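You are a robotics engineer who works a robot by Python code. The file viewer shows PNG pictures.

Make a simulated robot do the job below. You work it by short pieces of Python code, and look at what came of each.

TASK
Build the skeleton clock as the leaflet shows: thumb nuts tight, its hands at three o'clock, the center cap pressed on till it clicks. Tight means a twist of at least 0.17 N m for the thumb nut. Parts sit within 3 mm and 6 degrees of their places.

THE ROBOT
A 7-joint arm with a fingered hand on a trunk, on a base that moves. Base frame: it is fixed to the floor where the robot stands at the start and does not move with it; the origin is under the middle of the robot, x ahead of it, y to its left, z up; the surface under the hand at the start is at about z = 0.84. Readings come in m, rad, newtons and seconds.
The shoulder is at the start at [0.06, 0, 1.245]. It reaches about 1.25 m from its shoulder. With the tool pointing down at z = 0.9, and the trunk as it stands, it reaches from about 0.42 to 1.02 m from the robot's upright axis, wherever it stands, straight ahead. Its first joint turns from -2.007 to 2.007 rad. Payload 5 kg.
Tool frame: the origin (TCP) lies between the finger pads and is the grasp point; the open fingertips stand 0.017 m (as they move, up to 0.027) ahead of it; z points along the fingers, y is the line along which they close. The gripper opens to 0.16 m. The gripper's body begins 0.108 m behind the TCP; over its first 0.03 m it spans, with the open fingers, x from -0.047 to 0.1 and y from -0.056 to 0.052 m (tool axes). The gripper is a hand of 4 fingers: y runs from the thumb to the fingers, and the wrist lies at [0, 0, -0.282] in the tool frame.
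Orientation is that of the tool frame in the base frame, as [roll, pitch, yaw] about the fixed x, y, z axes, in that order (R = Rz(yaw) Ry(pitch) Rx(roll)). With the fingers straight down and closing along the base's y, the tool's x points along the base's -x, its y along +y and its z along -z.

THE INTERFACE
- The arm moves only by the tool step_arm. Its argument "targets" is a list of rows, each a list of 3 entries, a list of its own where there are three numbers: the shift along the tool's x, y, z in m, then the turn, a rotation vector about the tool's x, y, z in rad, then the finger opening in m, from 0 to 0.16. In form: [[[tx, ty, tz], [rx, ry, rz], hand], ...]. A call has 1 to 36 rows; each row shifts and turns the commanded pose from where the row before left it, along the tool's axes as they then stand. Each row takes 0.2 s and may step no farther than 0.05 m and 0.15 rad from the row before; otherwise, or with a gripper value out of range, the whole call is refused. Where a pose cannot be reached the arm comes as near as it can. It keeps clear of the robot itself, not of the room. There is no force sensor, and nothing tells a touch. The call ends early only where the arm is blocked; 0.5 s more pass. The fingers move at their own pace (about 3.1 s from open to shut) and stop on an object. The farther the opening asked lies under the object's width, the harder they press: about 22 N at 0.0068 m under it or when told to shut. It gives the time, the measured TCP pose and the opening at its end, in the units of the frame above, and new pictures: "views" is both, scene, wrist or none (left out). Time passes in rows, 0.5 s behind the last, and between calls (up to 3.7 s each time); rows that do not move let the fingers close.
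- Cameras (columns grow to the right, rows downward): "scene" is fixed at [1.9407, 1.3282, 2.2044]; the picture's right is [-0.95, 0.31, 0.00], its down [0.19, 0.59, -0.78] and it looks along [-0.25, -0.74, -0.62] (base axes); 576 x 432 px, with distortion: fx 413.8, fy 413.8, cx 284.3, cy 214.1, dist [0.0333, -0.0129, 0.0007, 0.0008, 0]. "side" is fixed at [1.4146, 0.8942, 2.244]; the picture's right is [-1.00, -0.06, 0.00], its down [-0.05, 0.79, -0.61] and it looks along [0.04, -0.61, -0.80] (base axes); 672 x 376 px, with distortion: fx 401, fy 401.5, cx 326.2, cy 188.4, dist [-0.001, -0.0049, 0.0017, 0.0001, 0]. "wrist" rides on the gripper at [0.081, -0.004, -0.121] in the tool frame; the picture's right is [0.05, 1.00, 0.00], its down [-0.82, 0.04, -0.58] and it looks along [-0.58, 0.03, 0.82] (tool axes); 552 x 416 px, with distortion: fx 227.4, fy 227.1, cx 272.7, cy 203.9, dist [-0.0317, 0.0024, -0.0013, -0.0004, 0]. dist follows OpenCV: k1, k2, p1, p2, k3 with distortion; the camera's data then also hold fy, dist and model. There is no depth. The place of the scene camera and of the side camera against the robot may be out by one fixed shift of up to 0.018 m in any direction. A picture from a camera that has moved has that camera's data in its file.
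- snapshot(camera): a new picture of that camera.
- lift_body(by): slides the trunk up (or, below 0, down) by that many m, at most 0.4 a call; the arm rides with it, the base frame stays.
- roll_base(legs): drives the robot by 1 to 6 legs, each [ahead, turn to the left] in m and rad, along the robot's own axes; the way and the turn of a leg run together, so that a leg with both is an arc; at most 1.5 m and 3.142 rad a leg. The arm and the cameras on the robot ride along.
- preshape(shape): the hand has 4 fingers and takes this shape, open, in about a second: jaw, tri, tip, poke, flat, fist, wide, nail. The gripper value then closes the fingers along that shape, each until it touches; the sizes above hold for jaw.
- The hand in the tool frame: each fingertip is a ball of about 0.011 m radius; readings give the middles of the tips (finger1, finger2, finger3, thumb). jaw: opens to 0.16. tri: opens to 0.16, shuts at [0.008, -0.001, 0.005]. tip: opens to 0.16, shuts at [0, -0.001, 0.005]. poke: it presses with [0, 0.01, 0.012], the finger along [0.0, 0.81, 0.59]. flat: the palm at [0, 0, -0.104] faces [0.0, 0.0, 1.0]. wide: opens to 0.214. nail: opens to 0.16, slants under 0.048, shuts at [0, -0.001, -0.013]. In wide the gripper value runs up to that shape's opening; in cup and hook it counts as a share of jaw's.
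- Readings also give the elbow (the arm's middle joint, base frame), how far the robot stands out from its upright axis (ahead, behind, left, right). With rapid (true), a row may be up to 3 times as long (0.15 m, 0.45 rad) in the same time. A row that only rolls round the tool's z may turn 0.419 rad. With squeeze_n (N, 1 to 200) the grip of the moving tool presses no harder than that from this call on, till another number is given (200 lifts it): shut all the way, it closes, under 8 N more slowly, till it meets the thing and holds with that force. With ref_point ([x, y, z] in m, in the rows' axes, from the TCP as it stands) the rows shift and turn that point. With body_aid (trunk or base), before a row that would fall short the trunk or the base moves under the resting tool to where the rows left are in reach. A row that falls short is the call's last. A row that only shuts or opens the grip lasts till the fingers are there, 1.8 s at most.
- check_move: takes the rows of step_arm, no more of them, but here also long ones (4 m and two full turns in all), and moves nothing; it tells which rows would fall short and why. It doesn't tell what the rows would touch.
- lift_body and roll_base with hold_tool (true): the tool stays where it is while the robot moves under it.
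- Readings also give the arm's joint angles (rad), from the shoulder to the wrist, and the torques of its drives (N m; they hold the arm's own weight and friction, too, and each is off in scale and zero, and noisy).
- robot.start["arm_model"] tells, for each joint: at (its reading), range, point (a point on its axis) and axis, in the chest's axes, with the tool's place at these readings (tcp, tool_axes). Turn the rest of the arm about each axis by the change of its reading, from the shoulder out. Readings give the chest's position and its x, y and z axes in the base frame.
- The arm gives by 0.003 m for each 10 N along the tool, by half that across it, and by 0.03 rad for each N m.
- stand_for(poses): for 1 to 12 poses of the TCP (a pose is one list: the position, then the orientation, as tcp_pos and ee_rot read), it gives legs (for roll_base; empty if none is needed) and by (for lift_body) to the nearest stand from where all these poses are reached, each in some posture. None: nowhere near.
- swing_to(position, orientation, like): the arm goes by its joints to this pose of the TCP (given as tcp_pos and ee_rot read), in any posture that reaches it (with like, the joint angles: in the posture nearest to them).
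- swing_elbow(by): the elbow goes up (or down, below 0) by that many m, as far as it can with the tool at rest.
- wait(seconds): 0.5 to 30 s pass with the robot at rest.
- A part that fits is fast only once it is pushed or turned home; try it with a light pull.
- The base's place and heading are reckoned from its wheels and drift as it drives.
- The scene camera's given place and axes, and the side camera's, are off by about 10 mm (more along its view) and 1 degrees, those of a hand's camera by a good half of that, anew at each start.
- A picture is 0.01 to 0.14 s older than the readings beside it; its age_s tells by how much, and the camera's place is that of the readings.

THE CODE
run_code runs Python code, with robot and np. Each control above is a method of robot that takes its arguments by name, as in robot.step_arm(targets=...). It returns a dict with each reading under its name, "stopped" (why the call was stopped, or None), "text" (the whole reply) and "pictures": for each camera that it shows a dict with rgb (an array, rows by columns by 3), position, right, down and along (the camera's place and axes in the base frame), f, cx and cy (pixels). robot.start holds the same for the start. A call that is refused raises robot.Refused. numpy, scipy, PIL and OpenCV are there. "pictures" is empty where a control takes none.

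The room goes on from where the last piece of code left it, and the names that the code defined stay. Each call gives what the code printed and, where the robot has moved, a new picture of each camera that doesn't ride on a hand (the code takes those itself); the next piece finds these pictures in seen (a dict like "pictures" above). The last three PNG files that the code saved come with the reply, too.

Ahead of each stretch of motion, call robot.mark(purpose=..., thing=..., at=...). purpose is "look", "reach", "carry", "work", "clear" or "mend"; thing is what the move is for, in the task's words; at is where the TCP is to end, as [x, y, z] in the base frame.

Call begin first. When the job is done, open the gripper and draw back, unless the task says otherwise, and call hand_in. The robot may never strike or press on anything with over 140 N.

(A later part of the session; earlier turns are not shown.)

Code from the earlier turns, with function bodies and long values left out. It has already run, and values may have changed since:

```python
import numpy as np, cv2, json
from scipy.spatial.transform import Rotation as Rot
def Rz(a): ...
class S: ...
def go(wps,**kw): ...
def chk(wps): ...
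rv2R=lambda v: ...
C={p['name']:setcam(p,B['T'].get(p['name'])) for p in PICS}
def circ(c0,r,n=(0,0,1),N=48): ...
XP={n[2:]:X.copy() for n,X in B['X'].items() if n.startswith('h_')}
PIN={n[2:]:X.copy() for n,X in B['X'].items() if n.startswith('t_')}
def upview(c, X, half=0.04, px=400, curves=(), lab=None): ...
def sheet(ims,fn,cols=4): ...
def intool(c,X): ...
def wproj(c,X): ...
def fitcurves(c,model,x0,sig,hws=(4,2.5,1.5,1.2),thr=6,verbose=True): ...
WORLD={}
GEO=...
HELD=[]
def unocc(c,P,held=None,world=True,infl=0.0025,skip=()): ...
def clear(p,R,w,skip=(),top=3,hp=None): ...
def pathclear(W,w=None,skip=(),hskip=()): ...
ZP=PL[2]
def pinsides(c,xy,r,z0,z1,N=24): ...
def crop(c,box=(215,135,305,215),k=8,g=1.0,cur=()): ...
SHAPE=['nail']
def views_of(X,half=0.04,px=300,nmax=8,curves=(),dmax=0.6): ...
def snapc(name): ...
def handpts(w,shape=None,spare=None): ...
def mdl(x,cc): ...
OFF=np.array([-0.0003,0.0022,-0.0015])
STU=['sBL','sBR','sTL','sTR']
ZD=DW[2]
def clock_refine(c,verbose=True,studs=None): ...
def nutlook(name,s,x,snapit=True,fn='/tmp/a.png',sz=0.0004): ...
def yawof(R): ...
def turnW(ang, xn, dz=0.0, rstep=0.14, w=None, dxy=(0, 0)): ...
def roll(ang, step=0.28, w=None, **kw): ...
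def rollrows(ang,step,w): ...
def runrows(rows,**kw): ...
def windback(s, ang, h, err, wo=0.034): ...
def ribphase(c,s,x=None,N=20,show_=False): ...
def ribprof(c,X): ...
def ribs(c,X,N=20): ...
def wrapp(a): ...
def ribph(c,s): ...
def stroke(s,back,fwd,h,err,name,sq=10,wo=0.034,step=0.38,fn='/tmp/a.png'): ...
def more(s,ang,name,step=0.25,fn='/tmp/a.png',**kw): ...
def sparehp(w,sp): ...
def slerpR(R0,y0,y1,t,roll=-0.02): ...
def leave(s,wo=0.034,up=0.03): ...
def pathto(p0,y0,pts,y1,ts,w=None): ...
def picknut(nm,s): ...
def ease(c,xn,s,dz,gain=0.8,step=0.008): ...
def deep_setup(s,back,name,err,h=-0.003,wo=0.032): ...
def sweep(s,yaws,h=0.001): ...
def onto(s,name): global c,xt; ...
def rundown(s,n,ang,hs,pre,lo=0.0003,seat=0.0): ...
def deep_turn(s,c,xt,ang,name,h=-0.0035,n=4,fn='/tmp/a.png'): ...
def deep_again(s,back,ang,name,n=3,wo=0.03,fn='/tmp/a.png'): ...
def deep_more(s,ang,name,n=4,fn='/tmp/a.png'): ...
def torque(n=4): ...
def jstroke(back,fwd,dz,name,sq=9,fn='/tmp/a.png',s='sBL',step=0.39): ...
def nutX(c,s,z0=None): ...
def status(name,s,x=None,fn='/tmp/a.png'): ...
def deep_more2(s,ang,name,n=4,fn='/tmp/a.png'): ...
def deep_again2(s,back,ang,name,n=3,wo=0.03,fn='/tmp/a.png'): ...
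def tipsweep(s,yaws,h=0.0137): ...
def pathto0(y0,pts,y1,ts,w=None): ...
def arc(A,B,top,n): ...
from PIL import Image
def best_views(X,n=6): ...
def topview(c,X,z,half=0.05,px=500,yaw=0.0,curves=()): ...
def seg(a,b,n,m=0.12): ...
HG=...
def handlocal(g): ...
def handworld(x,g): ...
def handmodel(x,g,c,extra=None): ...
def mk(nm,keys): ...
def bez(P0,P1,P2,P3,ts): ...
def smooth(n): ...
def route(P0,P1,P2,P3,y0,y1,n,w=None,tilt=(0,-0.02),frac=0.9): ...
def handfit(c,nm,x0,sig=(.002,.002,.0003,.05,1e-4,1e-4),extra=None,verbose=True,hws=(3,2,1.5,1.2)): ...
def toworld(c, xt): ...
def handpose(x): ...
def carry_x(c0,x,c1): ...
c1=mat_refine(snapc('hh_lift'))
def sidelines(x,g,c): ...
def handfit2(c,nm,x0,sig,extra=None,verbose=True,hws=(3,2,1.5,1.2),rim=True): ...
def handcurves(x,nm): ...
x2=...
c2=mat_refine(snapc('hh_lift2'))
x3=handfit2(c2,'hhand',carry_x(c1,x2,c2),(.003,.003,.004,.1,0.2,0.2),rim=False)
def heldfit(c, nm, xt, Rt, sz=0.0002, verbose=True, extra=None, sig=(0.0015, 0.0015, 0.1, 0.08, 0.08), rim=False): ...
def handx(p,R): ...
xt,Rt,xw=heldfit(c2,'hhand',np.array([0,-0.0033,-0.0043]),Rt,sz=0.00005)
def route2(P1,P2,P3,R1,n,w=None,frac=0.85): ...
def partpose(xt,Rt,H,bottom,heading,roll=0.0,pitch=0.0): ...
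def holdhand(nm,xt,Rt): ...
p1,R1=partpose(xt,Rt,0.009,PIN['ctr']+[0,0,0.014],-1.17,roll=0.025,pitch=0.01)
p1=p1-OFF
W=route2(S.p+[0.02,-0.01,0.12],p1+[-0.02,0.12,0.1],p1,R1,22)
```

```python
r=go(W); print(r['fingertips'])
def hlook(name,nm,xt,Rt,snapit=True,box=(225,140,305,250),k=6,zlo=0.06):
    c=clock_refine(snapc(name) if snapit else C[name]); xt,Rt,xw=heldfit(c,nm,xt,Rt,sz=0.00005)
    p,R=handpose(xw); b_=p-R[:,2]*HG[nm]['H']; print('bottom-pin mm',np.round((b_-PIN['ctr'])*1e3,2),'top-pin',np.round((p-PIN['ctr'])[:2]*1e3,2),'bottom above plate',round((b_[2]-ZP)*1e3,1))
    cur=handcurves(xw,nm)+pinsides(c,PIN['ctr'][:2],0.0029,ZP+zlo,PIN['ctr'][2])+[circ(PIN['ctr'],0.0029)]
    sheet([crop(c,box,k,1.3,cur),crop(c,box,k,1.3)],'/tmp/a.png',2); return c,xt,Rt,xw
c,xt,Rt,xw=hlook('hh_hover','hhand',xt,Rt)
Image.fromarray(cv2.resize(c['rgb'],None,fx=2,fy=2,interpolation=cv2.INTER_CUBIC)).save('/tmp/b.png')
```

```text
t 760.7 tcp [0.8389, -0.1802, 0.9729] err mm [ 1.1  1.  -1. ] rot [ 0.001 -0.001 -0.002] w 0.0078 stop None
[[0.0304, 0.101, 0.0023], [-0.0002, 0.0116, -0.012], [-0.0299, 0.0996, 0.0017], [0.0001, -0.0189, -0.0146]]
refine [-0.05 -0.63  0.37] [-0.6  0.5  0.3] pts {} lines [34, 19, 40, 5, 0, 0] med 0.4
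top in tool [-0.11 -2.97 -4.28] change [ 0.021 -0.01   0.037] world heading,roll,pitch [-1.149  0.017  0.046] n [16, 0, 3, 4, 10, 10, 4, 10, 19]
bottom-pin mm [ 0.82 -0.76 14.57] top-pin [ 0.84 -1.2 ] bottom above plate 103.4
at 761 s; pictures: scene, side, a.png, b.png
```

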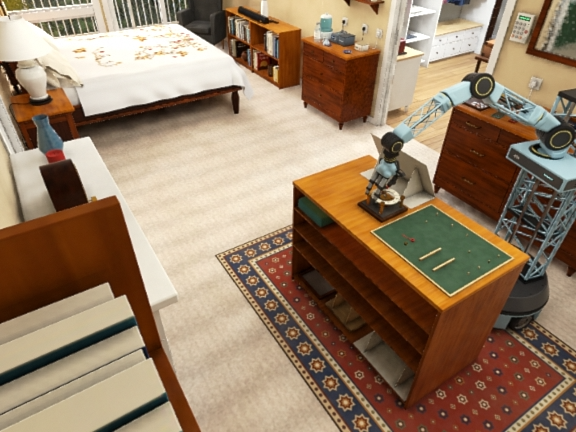

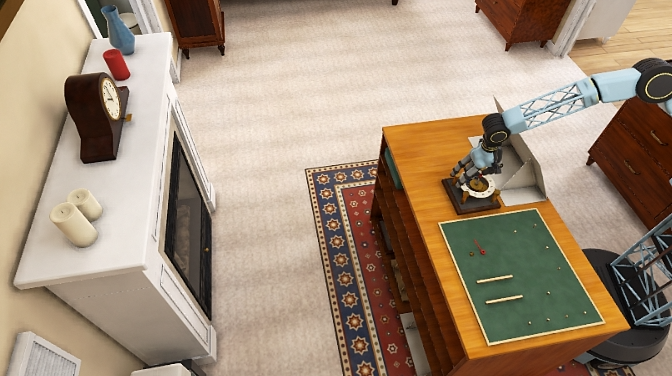

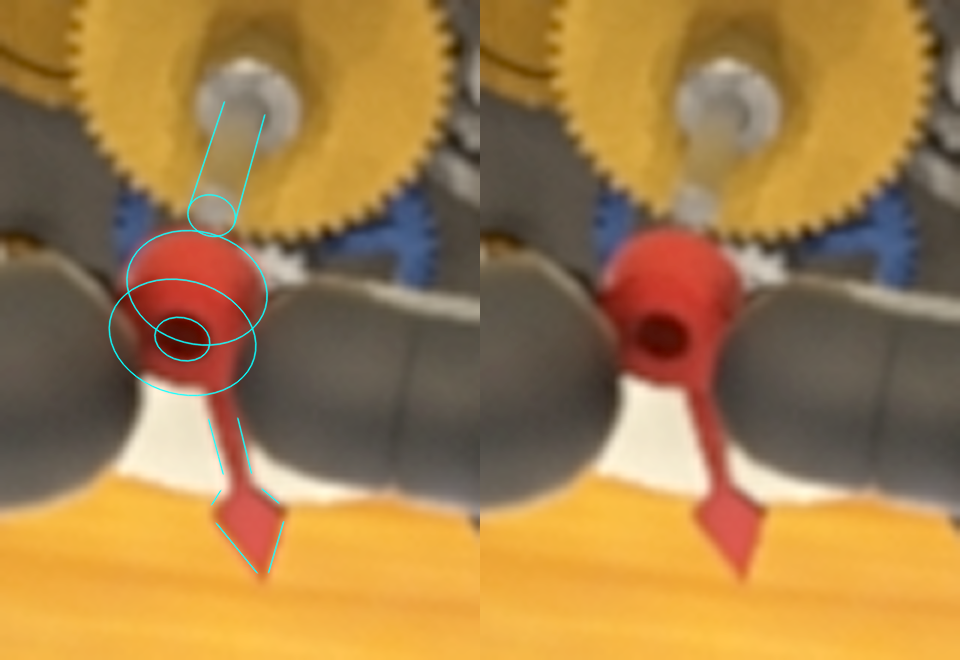

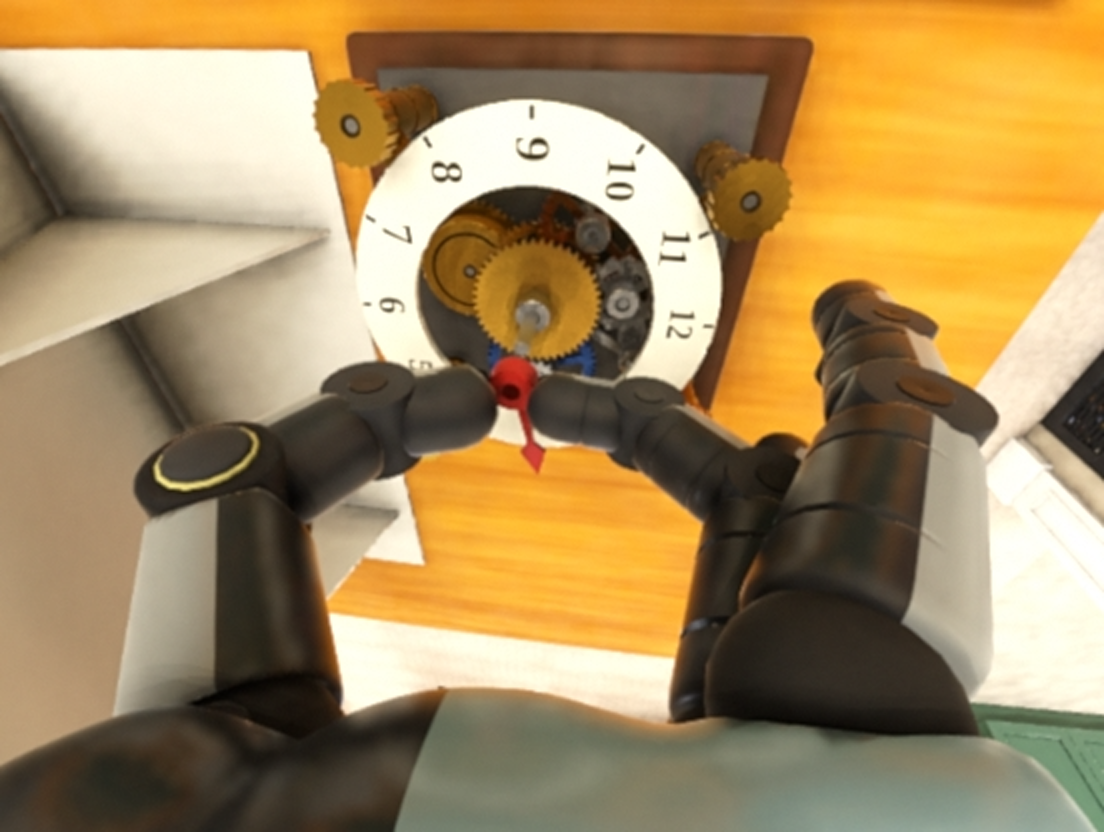

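```python
P=PIN['ctr']; cur=pinsides(c,P[:2],0.0029,ZP+0.06,P[2])+[circ(P,0.0029),circ(np.r_[P[:2],ZP+0.060],0.008),circ(np.r_[P[:2],ZP+0.060],0.003)]
bx=(248,143,284,185)
ims=[crop(c,bx,12,1.0,cur),crop(c,bx,12,1.0)]
import cv2
g=c['rgb'][bx[1]:bx[3],bx[0]:bx[2]].astype(float); bl=g[...,2]; bl=(bl-bl.min())/(np.ptp(bl))*255
ims.append(np.repeat(cv2.resize(bl,None,fx=12,fy=12,interpolation=cv2.INTER_CUBIC).clip(0,255).astype(np.uint8)[...,None],3,2))
sheet(ims,'/tmp/a.png',3)
v,ims=views_of(P,0.012,300,8,[circ(P,0.0029)]+pinsides(c,P[:2],0.0,ZP+0.06,P[2])[:0]); sheet(ims,'/tmp/b.png',4)
for s in STU: print(s,np.round((nutX(c,s)-np.r_[PIN[s][:2],ZD+0.0135])*1e3,2))
print(GEO['hourw'],WORLD['hourw'])
```

```text
sBL [0.44 0.08 0.15]
sBR [ 2.61 -0.06  2.65]
sTL [-0.08  0.16  0.35]
sTR [0. 0. 0.]
[(0.0275, 0, 0.003), (0.007, 0, 0.015)] [(np.float64(0.8350568807955802), np.float64(-0.17935365993363284), 0.0275, np.float64(0.9101718110704146), np.float64(0.9131718110704146)), (np.float64(0.8350568807955802), np.float64(-0.17935365993363284), 0.007, np.float64(0.9101718110704146), np.float64(0.9251718110704146))]
at 761 s; pictures: a.png, b.png
```

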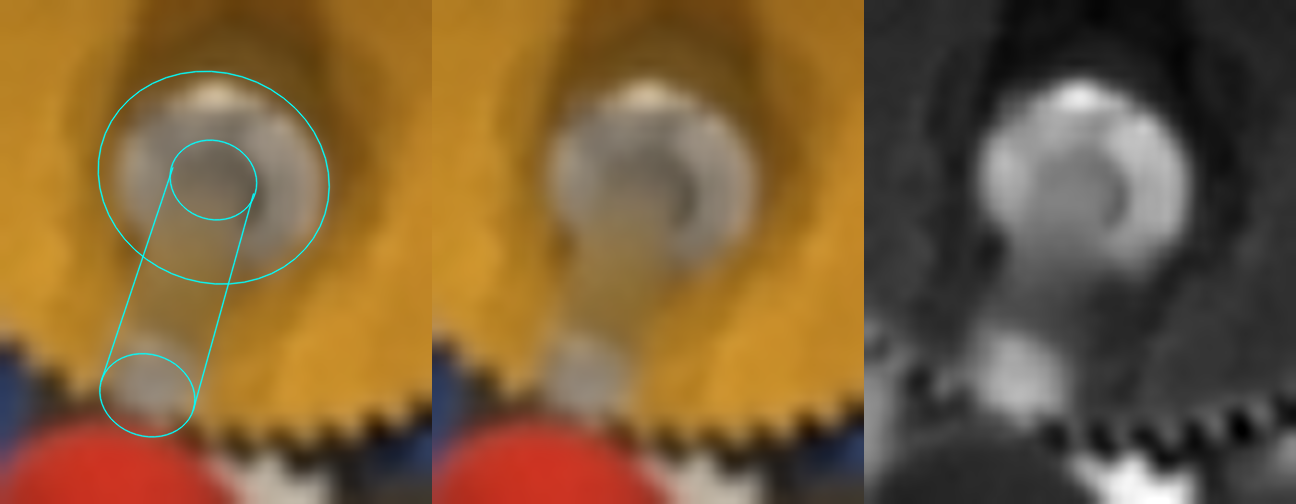

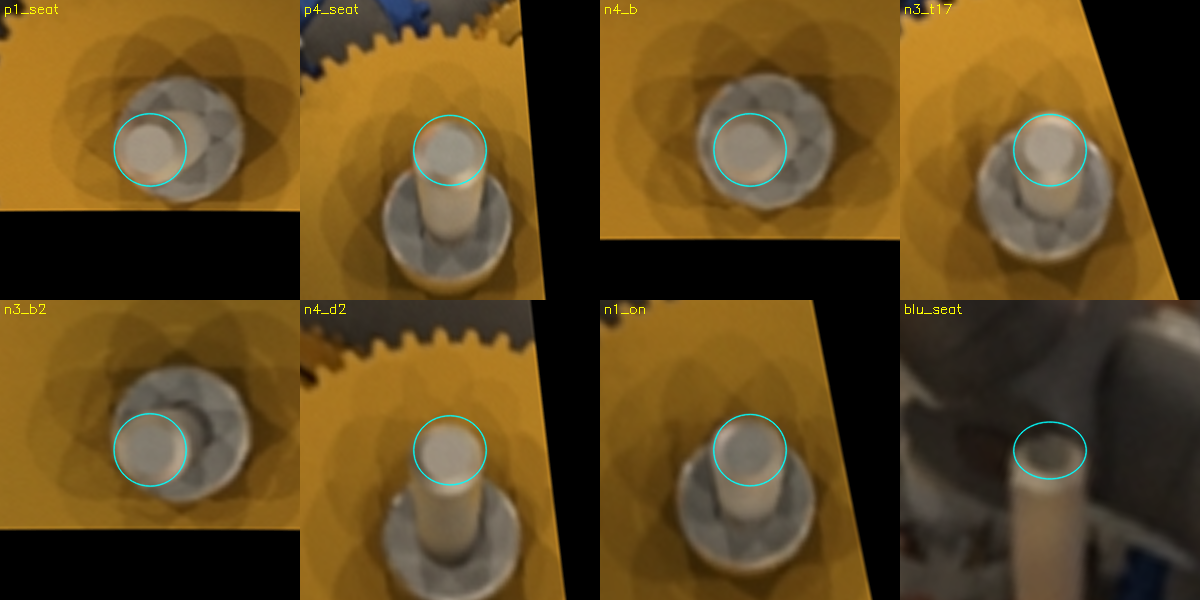

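```python
def hbottom(xw,nm): p,R=handpose(xw); return p-R[:,2]*HG[nm]['H']
b_=hbottom(xw,'hhand'); d=np.r_[(PIN['ctr']-b_)[:2]*0.8,PIN['ctr'][2]+0.002-b_[2]]
r=go([dict(p=S.p+d*[1,1,0.6]),dict(p=S.p+d)])
c,xt,Rt,xw=hlook('hh_low','hhand',xt,Rt)
```

```text
t 761.5 tcp [0.837, -0.18, 0.9629] err mm [-0.1  0.6  1.6] rot [ 0.    -0.002 -0.002] w 0.0078 stop None
refine [-0.2   0.68 -0.66] [-0.8  0.7  1.8] pts {} lines [34, 19, 40, 5, 0, 0] med 0.39
top in tool [-0.35 -3.33 -4.27] change [-0.015  0.131  0.003] world heading,roll,pitch [-1.167  0.147  0.048] n [15, 0, 4, 4, 10, 10, 4, 10, 19]
bottom-pin mm [0.88 1.01 4.07] top-pin [-0.17  0.1 ] bottom above plate 92.9
at 761 s; pictures: scene, side, a.png
```

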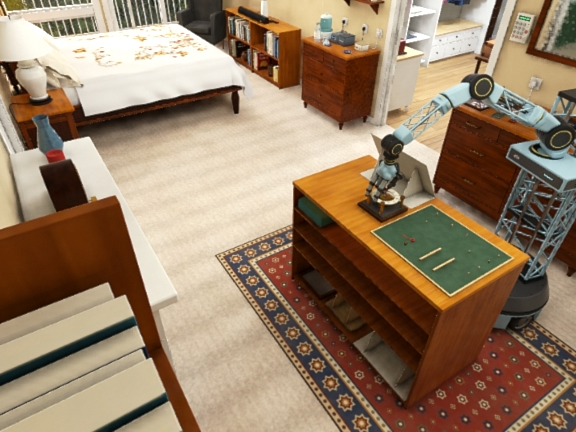

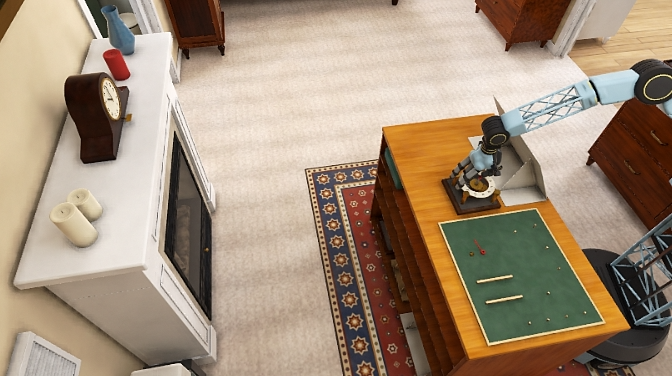

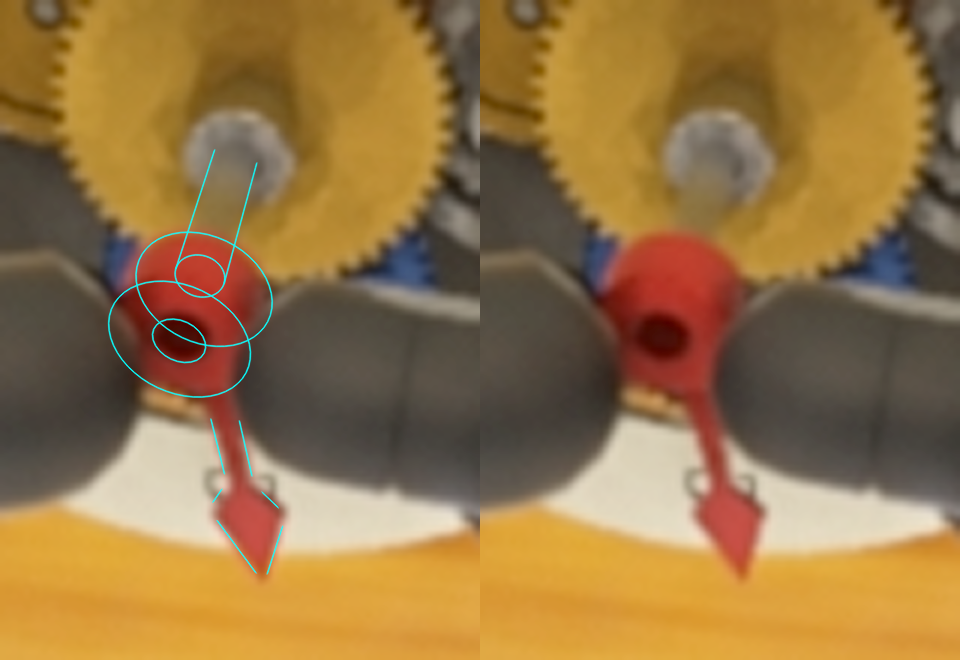

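```python
xt0,Rt0,_=heldfit(c2,'hhand',np.array([0,-0.0033,-0.0043]),c2['T'][1].T@handpose(x3)[1],sz=0.00005)
def heldworld(c,xt,Rt): p,R=c['T']; return handx(p+R@xt,R@Rt)
bx=(235,168,285,244); ims=[]
for k in ('hh_lift2','hh_hover','hh_low'):
    xw=heldworld(C[k],xt0,Rt0); ims.append(crop(C[k],bx,8,1.3,handcurves(xw,'hhand'))); print(k,np.round((hbottom(xw,'hhand')-PIN['ctr'])*1e3,2),np.round(xw[3:],3))
sheet(ims,'/tmp/a.png',3)
cur=[circ(np.r_[P[:2],ZP+0.060],0.007),circ(np.r_[P[:2],ZP+0.048],0.0275),circ(np.r_[P[:2],ZP+0.060],0.003)]
sheet([crop(C[k],(225,125,305,195),7,1.1,cur) for k in ('hh_hover','hh_low')],'/tmp/b.png',2)
```

```text
top in tool [-0.17 -3.17 -4.29] change [-0.005 -0.006  0.023] world heading,roll,pitch [-1.437  0.17   0.023] n [15, 0, 9, 4, 10, 10, 4, 10, 19]
hh_lift2 [-296.3   446.86  -77.98] [-1.437  0.17   0.023]
hh_hover [ 0.85 -1.13 14.6 ] [-1.171  0.027  0.01 ]
hh_low [0.14 0.47 3.96] [-1.171  0.027  0.008]
at 761 s; pictures: a.png, b.png
```

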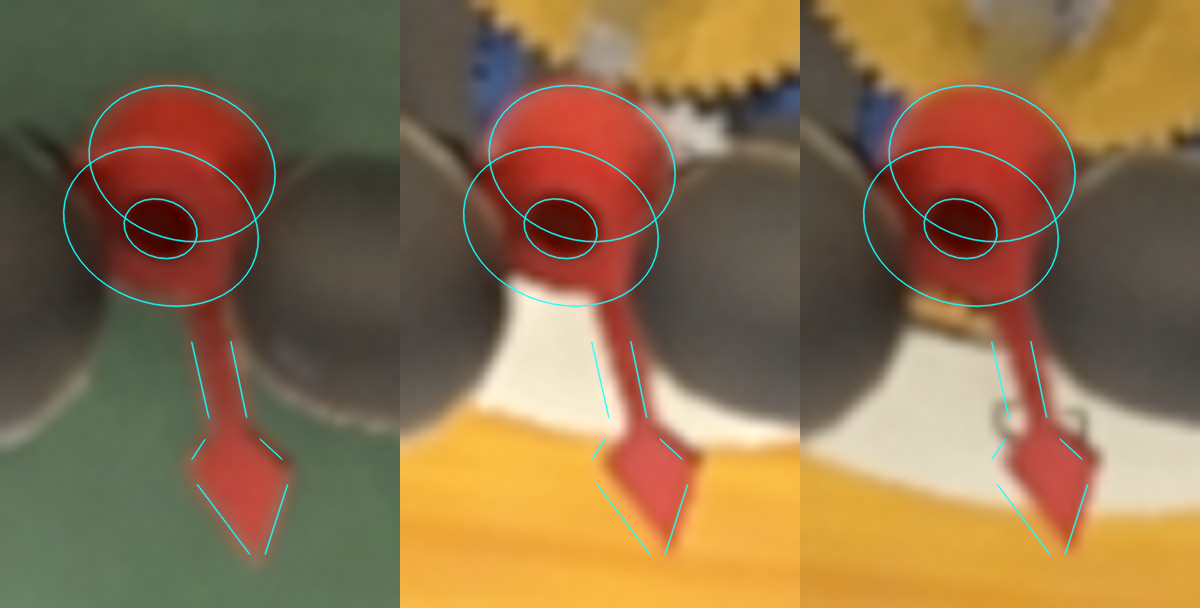

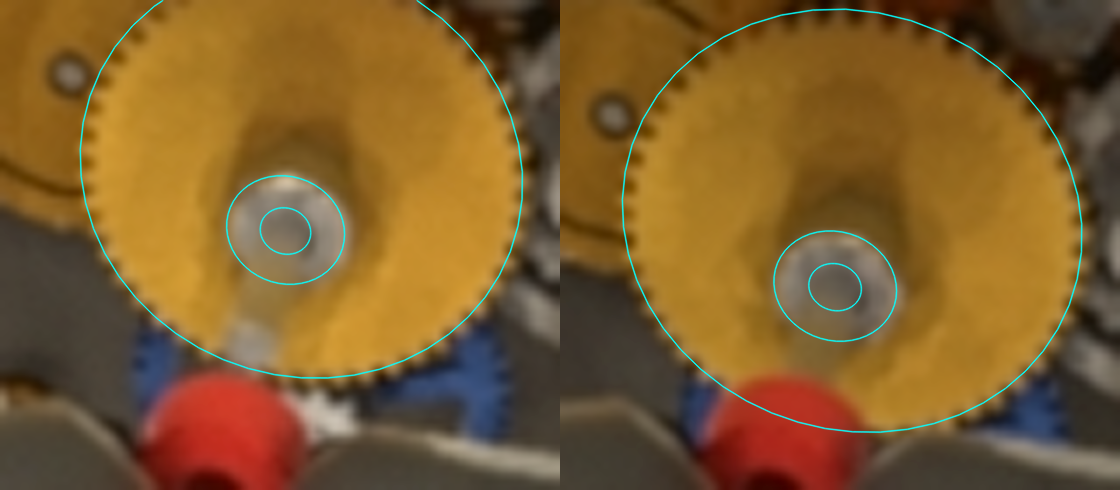

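```python
xt,Rt=xt0,Rt0@Rz(0.024)
p0=S.p.copy(); d=np.array([0.0002,-0.0006,0])
r=go([dict(p=p0+d+[0,0,-0.004]),dict(p=p0+d+[0,0,-0.0075]),dict(p=p0+d+[0,0,-0.012])]); print(r['fingertips'],r['joint torques'])
def hlook2(name,nm,xt,Rt,box=(230,160,290,250),k=7,fn='/tmp/a.png'):
    c=clock_refine(snapc(name)); xw=heldworld(c,xt,Rt); b_=hbottom(xw,nm)
    print('if unmoved: bottom-pin mm',np.round((b_-PIN['ctr'])*1e3,2),'above plate',round((b_[2]-ZP)*1e3,1),'heading,roll,pitch',np.round(xw[3:],3))
    cur=handcurves(xw,nm)+[circ(PIN['ctr']-[0,0,0.0013],0.0024)]
    sheet([crop(c,box,k,1.3,cur),crop(c,box,k,1.3)],fn,2); return c,xw
c,xw=hlook2('hh_in','hhand',xt,Rt)
```

```text
t 762.4 tcp [0.8366, -0.1798, 0.9549] err mm [-0.7  1.4  5.6] rot [-0.    -0.005 -0.001] w 0.0087 stop None
[[0.0304, 0.101, 0.0023], [-0.0002, 0.0116, -0.012], [-0.0299, 0.0996, 0.0017], [0.0003, -0.0194, -0.0152]] [-1.44, -28.76, 3.43, -2.9, -0.27, -1.01, 0.12]
refine [-1.05 -0.13 -0.1 ] [-1.   0.9  0.7] pts {} lines [38, 18, 40, 6, 0, 0] med 0.45
if unmoved: bottom-pin mm [-0.99 -0.22 -3.2 ] above plate 85.6 heading,roll,pitch [-1.146  0.028  0.006]
at 762 s; pictures: scene, side, a.png
```

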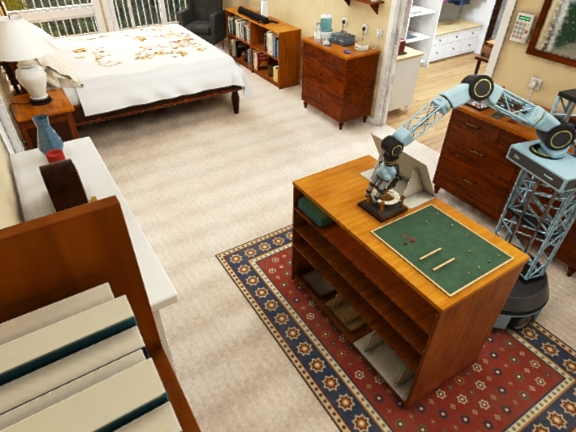

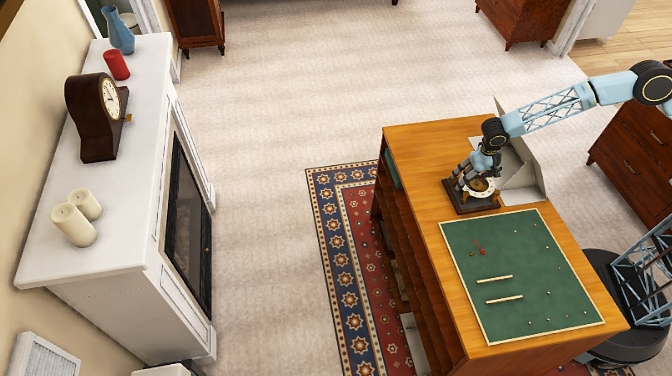

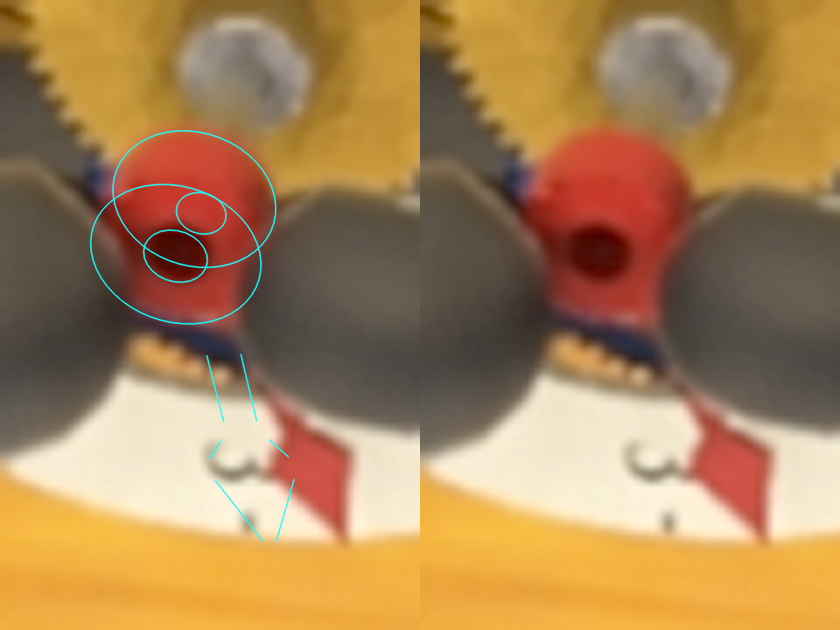

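```python
def hubfit(c,verbose=True):
    def m(y):
        P_=circ([P[0]+y[0],P[1]+y[1],ZP+0.060],y[2],N=48); uv=wproj(c,P_); st=wproj(c,seg(np.r_[P[:2],ZP+0.06],P+[0,0,0.01],40,0))
        mk=np.linalg.norm(uv[:,None]-st[None],axis=2).min(1)>5.5
        return [(P_,(-0.2,0,1),mk)]
    y=fitcurves(c,m,[0,0,0.007],[.001,.001,.0003],hws=(2,1.5,1.2),verbose=False,thr=4)
    if verbose: print(c['name'],'hour wheel hub off',np.round(y*1e3,2))
    return y
for k in ('hh_hover','hh_low','hh_in'): y=hubfit(C[k])
c=C['hh_in']; xt1,Rt1,xw1=heldfit(c,'hhand',xt,Rt@Rz(0.27),sz=0.00005,sig=(.0015,.0015,0.1,0.02,0.02))
print(np.round((hbottom(xw1,'hhand')-PIN['ctr'])*1e3,2))
cur=handcurves(xw1,'hhand')+[circ([P[0]+y[0],P[1]+y[1],ZP+0.060],y[2]),circ([P[0]+y[0],P[1]+y[1],hbottom(xw1,'hhand')[2]],0.003),circ(hbottom(xw1,'hhand'),0.0032)]
sheet([crop(c,(230,160,290,250),9,1.3,cur),crop(c,(230,160,290,250),9,1.3)],'/tmp/a.png',2)
```

```text
hh_hover hour wheel hub off [ 0.53 -0.09  7.18]
hh_low hour wheel hub off [ 0.51 -0.51  7.28]
hh_in hour wheel hub off [ 0.47 -0.59  7.22]
top in tool [ 0.16 -2.8  -4.28] change [-0.076 -0.088  0.003] world heading,roll,pitch [-0.952 -0.059  0.004] n [18, 0, 0, 0, 10, 5, 4, 10, 19]
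[-1.37 -0.25 -3.25]
at 762 s; pictures: a.png
```

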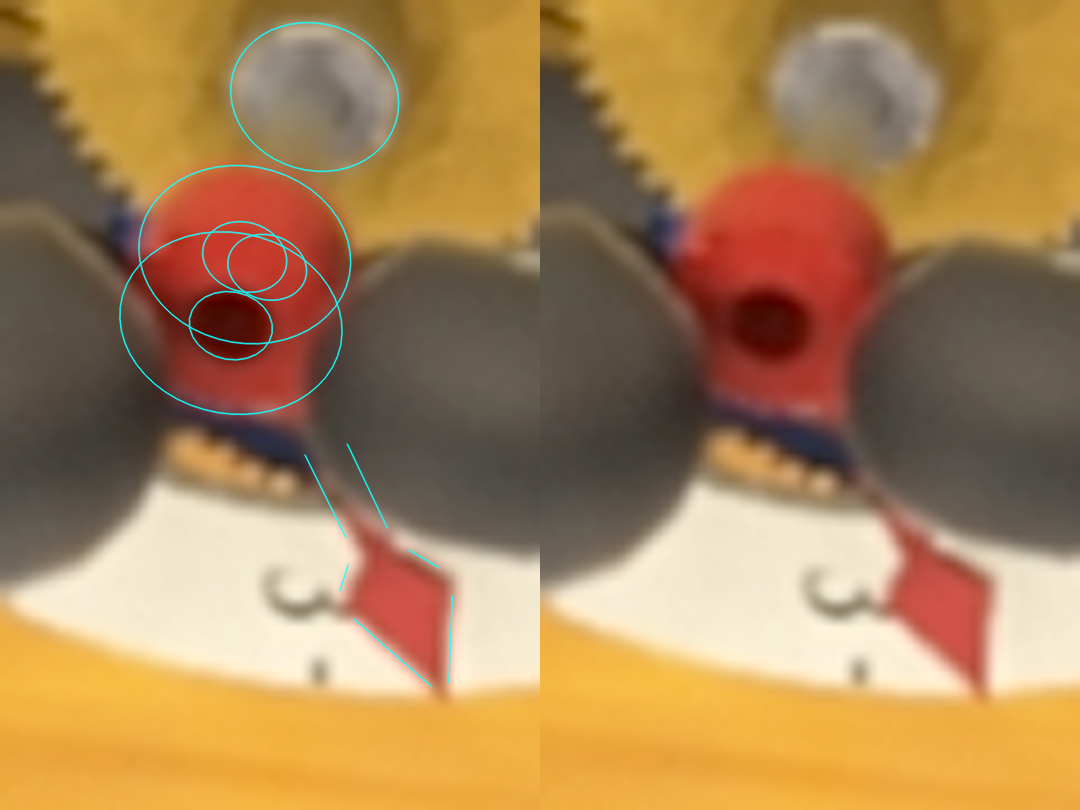

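```python
r=go([dict(p=S.p+[0,0,0.0055]),dict(p=S.p+[0.0015,-0.0004,0.0060])]); print(r['fingertips'],r['joint torques'])
c=clock_refine(snapc('hh_in2')); y=hubfit(c)
xt1,Rt1,xw1=heldfit(c,'hhand',xt1,Rt1,sz=0.00005,sig=(.0015,.0015,0.1,0.02,0.02))
print('bottom-pin',np.round((hbottom(xw1,'hhand')-PIN['ctr']-np.r_[y[:2],0])*1e3,2))
def hshow(c,xw1,nm,y,box=(230,160,290,250),k=9):
    cur=handcurves(xw1,nm)+[circ([P[0]+y[0],P[1]+y[1],ZP+0.060],y[2]),circ([P[0]+y[0],P[1]+y[1],hbottom(xw1,nm)[2]],0.003),circ(hbottom(xw1,nm),0.0032)]
    sheet([crop(c,box,k,1.3,cur),crop(c,box,k,1.3)],'/tmp/a.png',2)
hshow(c,xw1,'hhand',y)
```

```text
t 763.1 tcp [0.8384, -0.1802, 0.9555] err mm [-0.4  1.4  0.2] rot [ 0.003 -0.003 -0.002] w 0.0071 stop None
[[0.0304, 0.101, 0.0023], [0.0, 0.0132, -0.0111], [-0.0299, 0.0996, 0.0017], [0.0003, -0.0194, -0.0152]] [-2.29, -32.85, 4.71, -4.55, -0.13, -0.15, -0.03]
refine [-0.23 -0.03  0.6 ] [-1.   0.7  0.6] pts {} lines [39, 19, 40, 5, 0, 0] med 0.43
hh_in2 hour wheel hub off [ 0.3  -0.65  7.13]
top in tool [ 0.79 -2.32 -4.28] change [-0.014 -0.008  0.047] world heading,roll,pitch [-0.969 -0.067  0.051] n [17, 0, 0, 0, 8, 0, 4, 10, 20]
bottom-pin [ 0.42  0.91 -2.04]
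at 763 s; pictures: scene, side, a.png
```

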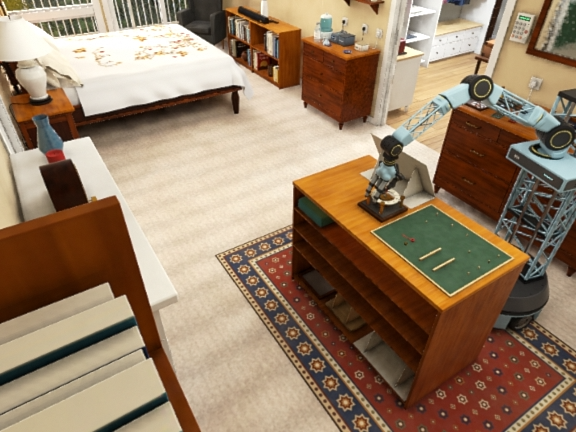

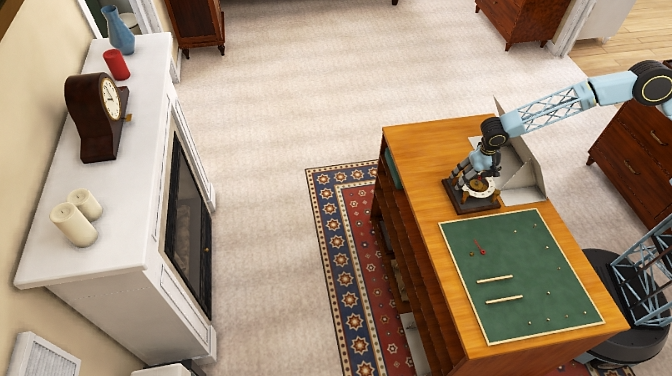

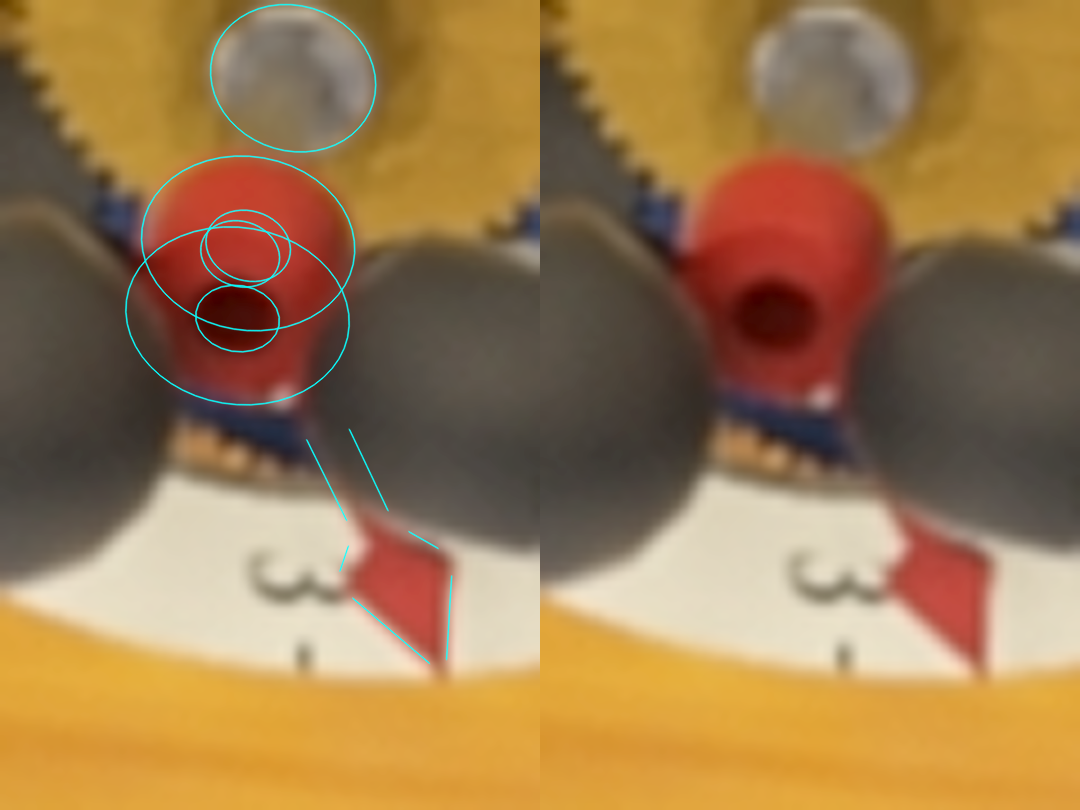

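```python
p0=S.p.copy()
r=go([dict(p=p0+[0,-0.0003,-0.0025]),dict(p=p0+[0,-0.0003,-0.005])]); print(r['fingertips'],r['joint torques'])
c=clock_refine(snapc('hh_in3')); y=hubfit(c)
xt2,Rt2,xw2=heldfit(c,'hhand',xt1,Rt1,sz=0.00005,sig=(.0015,.0015,0.1,0.02,0.02))
print('bottom-pin',np.round((hbottom(xw2,'hhand')-PIN['ctr']-np.r_[y[:2],0])*1e3,2)); hshow(c,xw2,'hhand',y)
```

```text
t 763.7 tcp [0.84, -0.1807, 0.9549] err mm [1.2 1.2 4.6] rot [-0.001 -0.004 -0.002] w 0.0077 stop None
[[0.0304, 0.101, 0.0023], [0.0, 0.0132, -0.0111], [-0.0299, 0.0996, 0.0017], [0.0003, -0.0194, -0.0152]] [-1.73, -29.42, 3.57, -3.5, -0.3, -0.85, -0.06]
refine [-0.63 -0.15  0.57] [-0.8  1.   0.8] pts {} lines [37, 19, 40, 5, 0, 0] med 0.34
hh_in3 hour wheel hub off [ 0.36 -0.53  7.32]
top in tool [ 0.44 -2.26 -4.27] change [ 0.003 -0.018  0.   ] world heading,roll,pitch [-0.966 -0.085  0.051] n [18, 0, 0, 0, 9, 0, 4, 10, 20]
bottom-pin [ 0.96  0.1  -2.7 ]
at 764 s; pictures: scene, side, a.png
```

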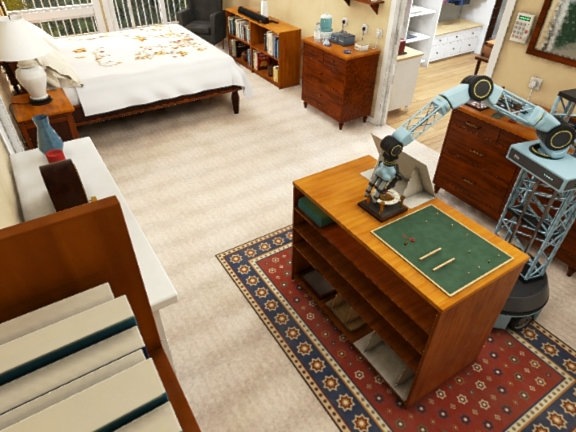

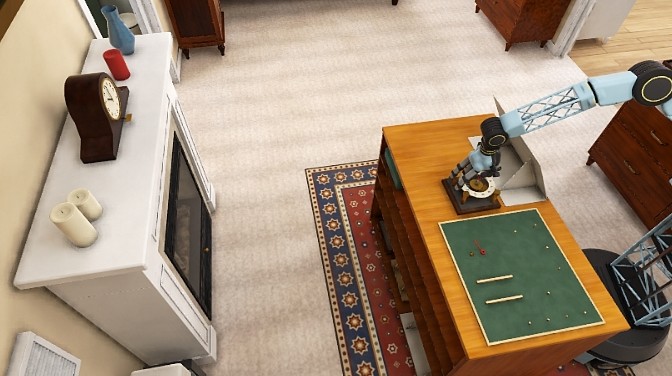

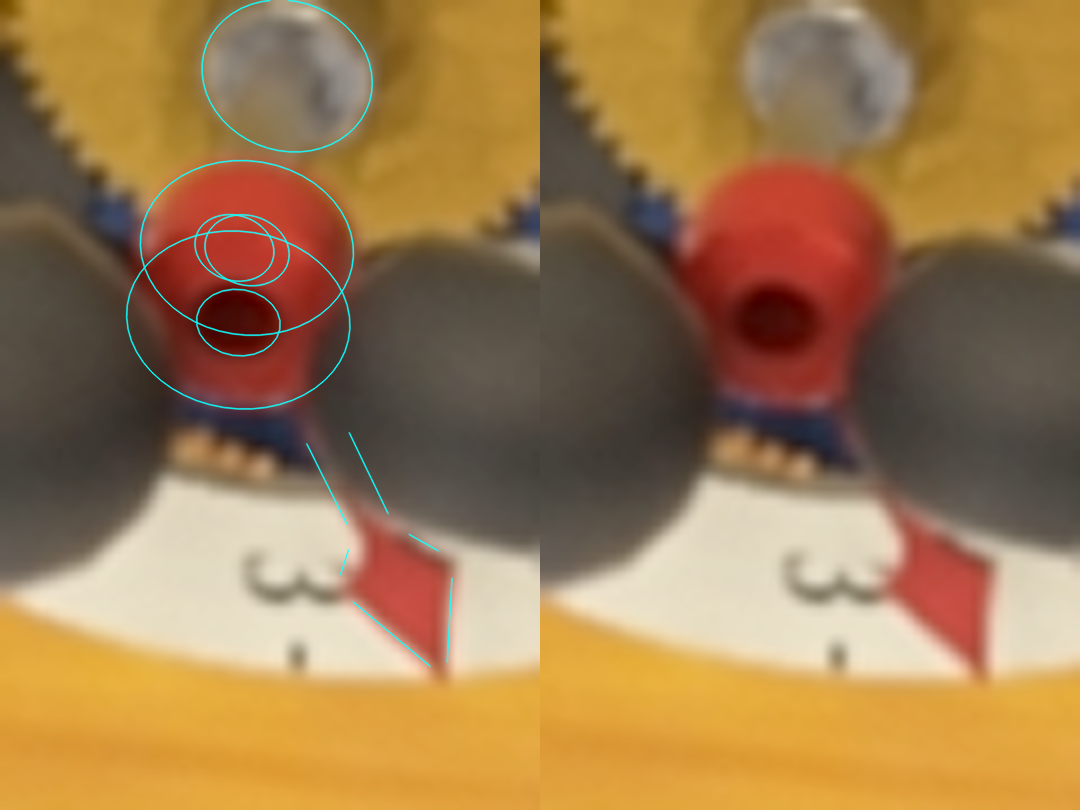

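```python
cand=[]
for k,cc in C.items():
    if 'T' not in cc or k.startswith('leaf'): continue
    d=P-cc['position']; D=np.linalg.norm(d)
    if d@np.array(cc['along'])<0.04 or D>0.26: continue
    uv=wproj(cc,P)[0]
    if not(12<uv[0]<540 and 12<uv[1]<330): continue
    sh=SHAPE[0]; SHAPE[0]=cc.get('shp','tip'); ok=unocc(cc,P,held=[],world=False)[0]; SHAPE[0]=sh
    if ok: cand.append((round(float(np.hypot(*d[:2])/D/D),1),k,round(D,3),round(float(np.degrees(np.arccos(-d[2]/D))))))
cand.sort(reverse=True); print(cand[:30])
ks=[];ps=[]
for q in cand:
    if all(np.linalg.norm(C[q[1]]['position']-p_)>0.02 for p_ in ps): ks.append(q[1]); ps.append(C[q[1]]['position'])
ks=ks[:12]
sheet([upview(C[k],P-[0,0,0.002],0.008,300,[circ(P,0.0021),circ(P-[0,0,0.0008],0.0028)]) for k in ks],'/tmp/a.png',4)
sheet([upview(C[k],P-[0,0,0.002],0.008,300) for k in ks],'/tmp/b.png',4)
```

```text
[(6.9, 'bar_seat', np.float64(0.13), 64), (6.9, 'bar_rel', np.float64(0.13), 64), (6.5, 'can_seat', np.float64(0.112), 47), (6.5, 'bar_in', np.float64(0.133), 60), (6.4, 'cen_rel', np.float64(0.114), 46), (6.3, 'cen_seat', np.float64(0.114), 46), (6.2, 'cop_seat', np.float64(0.135), 57), (6.2, 'cop_rel', np.float64(0.134), 57), (6.2, 'bar_low2', np.float64(0.136), 58), (6.0, 'bar_low', np.float64(0.141), 58), (5.8, 'cen_mid', np.float64(0.119), 44), (5.8, 'blu_seat', np.float64(0.107), 38), (5.6, 'hw_seat', np.float64(0.121), 43), (5.2, 'n3_t13', np.float64(0.14), 46), (5.2, 'esc_rel', np.float64(0.143), 48), (5.1, 'n3_t10', np.float64(0.154), 51), (5.1, 'esc_mid', np.float64(0.145), 48), (5.0, 'n3_t3', np.float64(0.155), 51), (5.0, 'dial_rel1', np.float64(0.127), 39), (5.0, 'cop_in', np.float64(0.149), 48), (4.9, 'dial_seat', np.float64(0.127), 39), (4.9, 'dial_rel0', np.float64(0.127), 38), (4.6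, 'n4_u3', np.float64(0.19), 60), (4.6, 'n4_u2', np.float64(0.189), 60), (4.6, 'n4_u1', np.float64(0.19), 60), (4.6, 'n4_u0', np.float64(0.189), 60), (4.6, 'n4_s2', np.float64(0.19), 60), (4.6, 'n3_t141', np.float64(0.187), 59), (4.6, 'n1_g2', np.float64(0.193), 62), (4.6, 'n1_free', np.float64(0.192), 62)]
at 764 s; pictures: a.png, b.png
```

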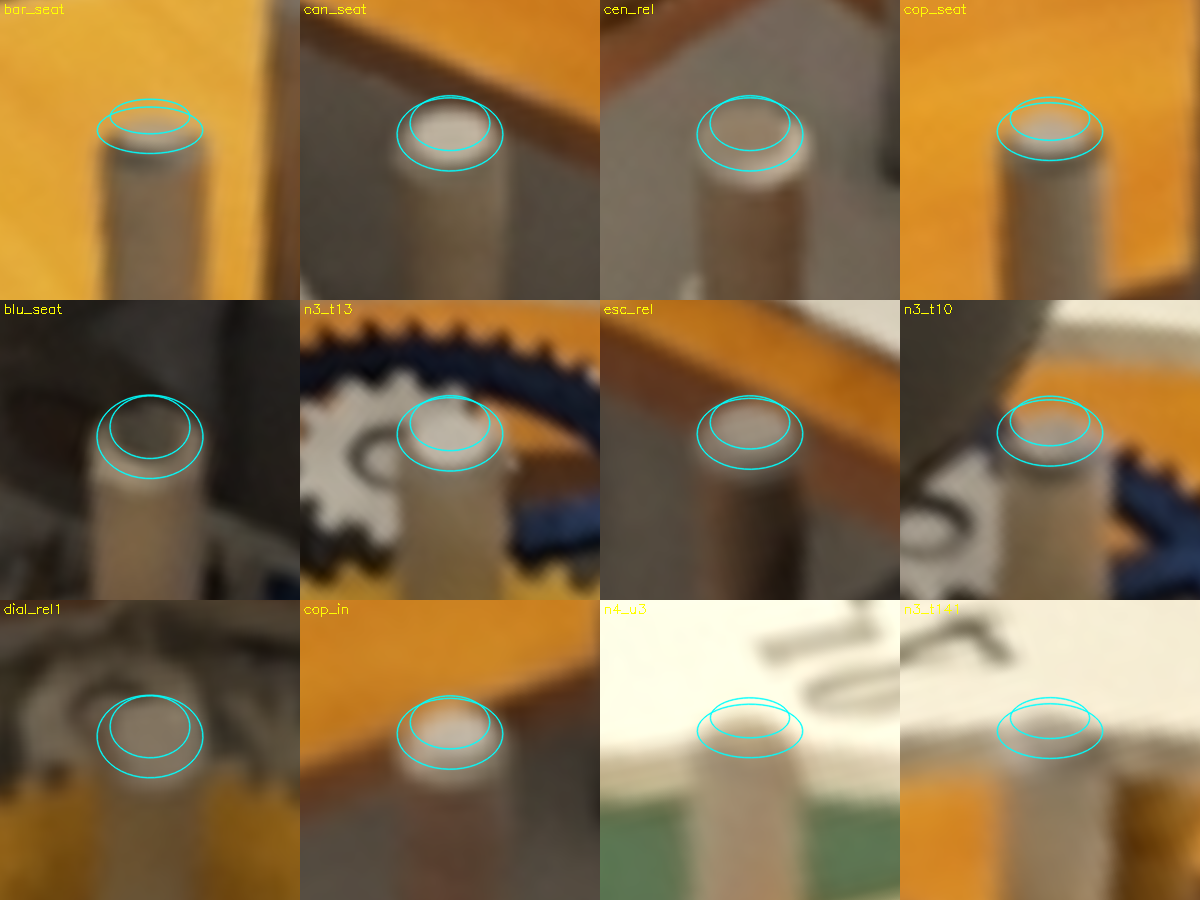

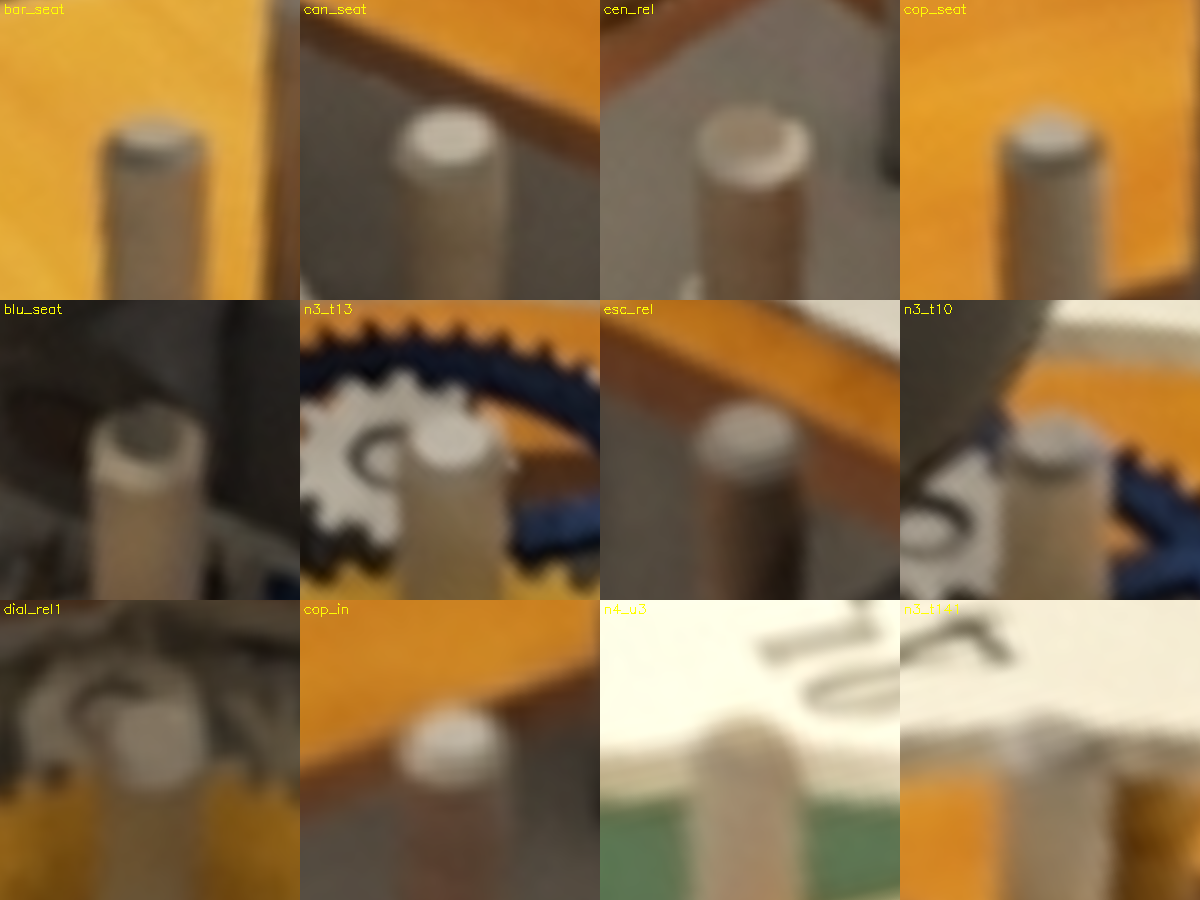

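```python
PIN['ctr']=np.r_[PIN['ctr'][:2],0.953]; P=PIN['ctr']
p0=S.p.copy()
r=go([dict(p=p0+[-0.0002,-0.0003,0.0038]),dict(p=p0+[-0.0006,-0.0012,0.0036]),dict(p=p0+[-0.0006,-0.0012,0.0018])]); print(r['fingertips'],r['joint torques'])
c=clock_refine(snapc('hh_in4')); y=hubfit(c)
xt2,Rt2,xw2=heldfit(c,'hhand',np.array([0.0013,-0.0023,-0.0056]),Rt2,sz=0.00005,sig=(.0015,.0015,0.1,0.02,0.02))
print('bottom-pin',np.round((hbottom(xw2,'hhand')-PIN['ctr']-np.r_[y[:2],0])*1e3,2)); hshow(c,xw2,'hhand',y)
```

```text
t 764.5 tcp [0.839, -0.1807, 0.9559] err mm [0.8 2.4 3.8] rot [-0.001 -0.004 -0.002] w 0.0074 stop None
[[0.0304, 0.101, 0.0023], [0.0, 0.0132, -0.0111], [-0.0299, 0.0996, 0.0017], [0.0003, -0.0194, -0.0152]] [-0.23, -30.93, 3.31, -3.16, -0.45, -0.09, -0.05]
refine [ 0.55 -0.25 -0.09] [-0.3  0.9  0.4] pts {} lines [38, 19, 40, 5, 0, 0] med 0.34
hh_in4 hour wheel hub off [ 0.44 -0.6   7.27]
top in tool [ 1.11 -2.25 -5.59] change [-0.003 -0.007  0.044] world heading,roll,pitch [-0.97  -0.092  0.094] n [17, 0, 0, 0, 8, 0, 4, 10, 19]
bottom-pin [ 0.84  0.66 -0.6 ]
at 765 s; pictures: scene, side, a.png
```

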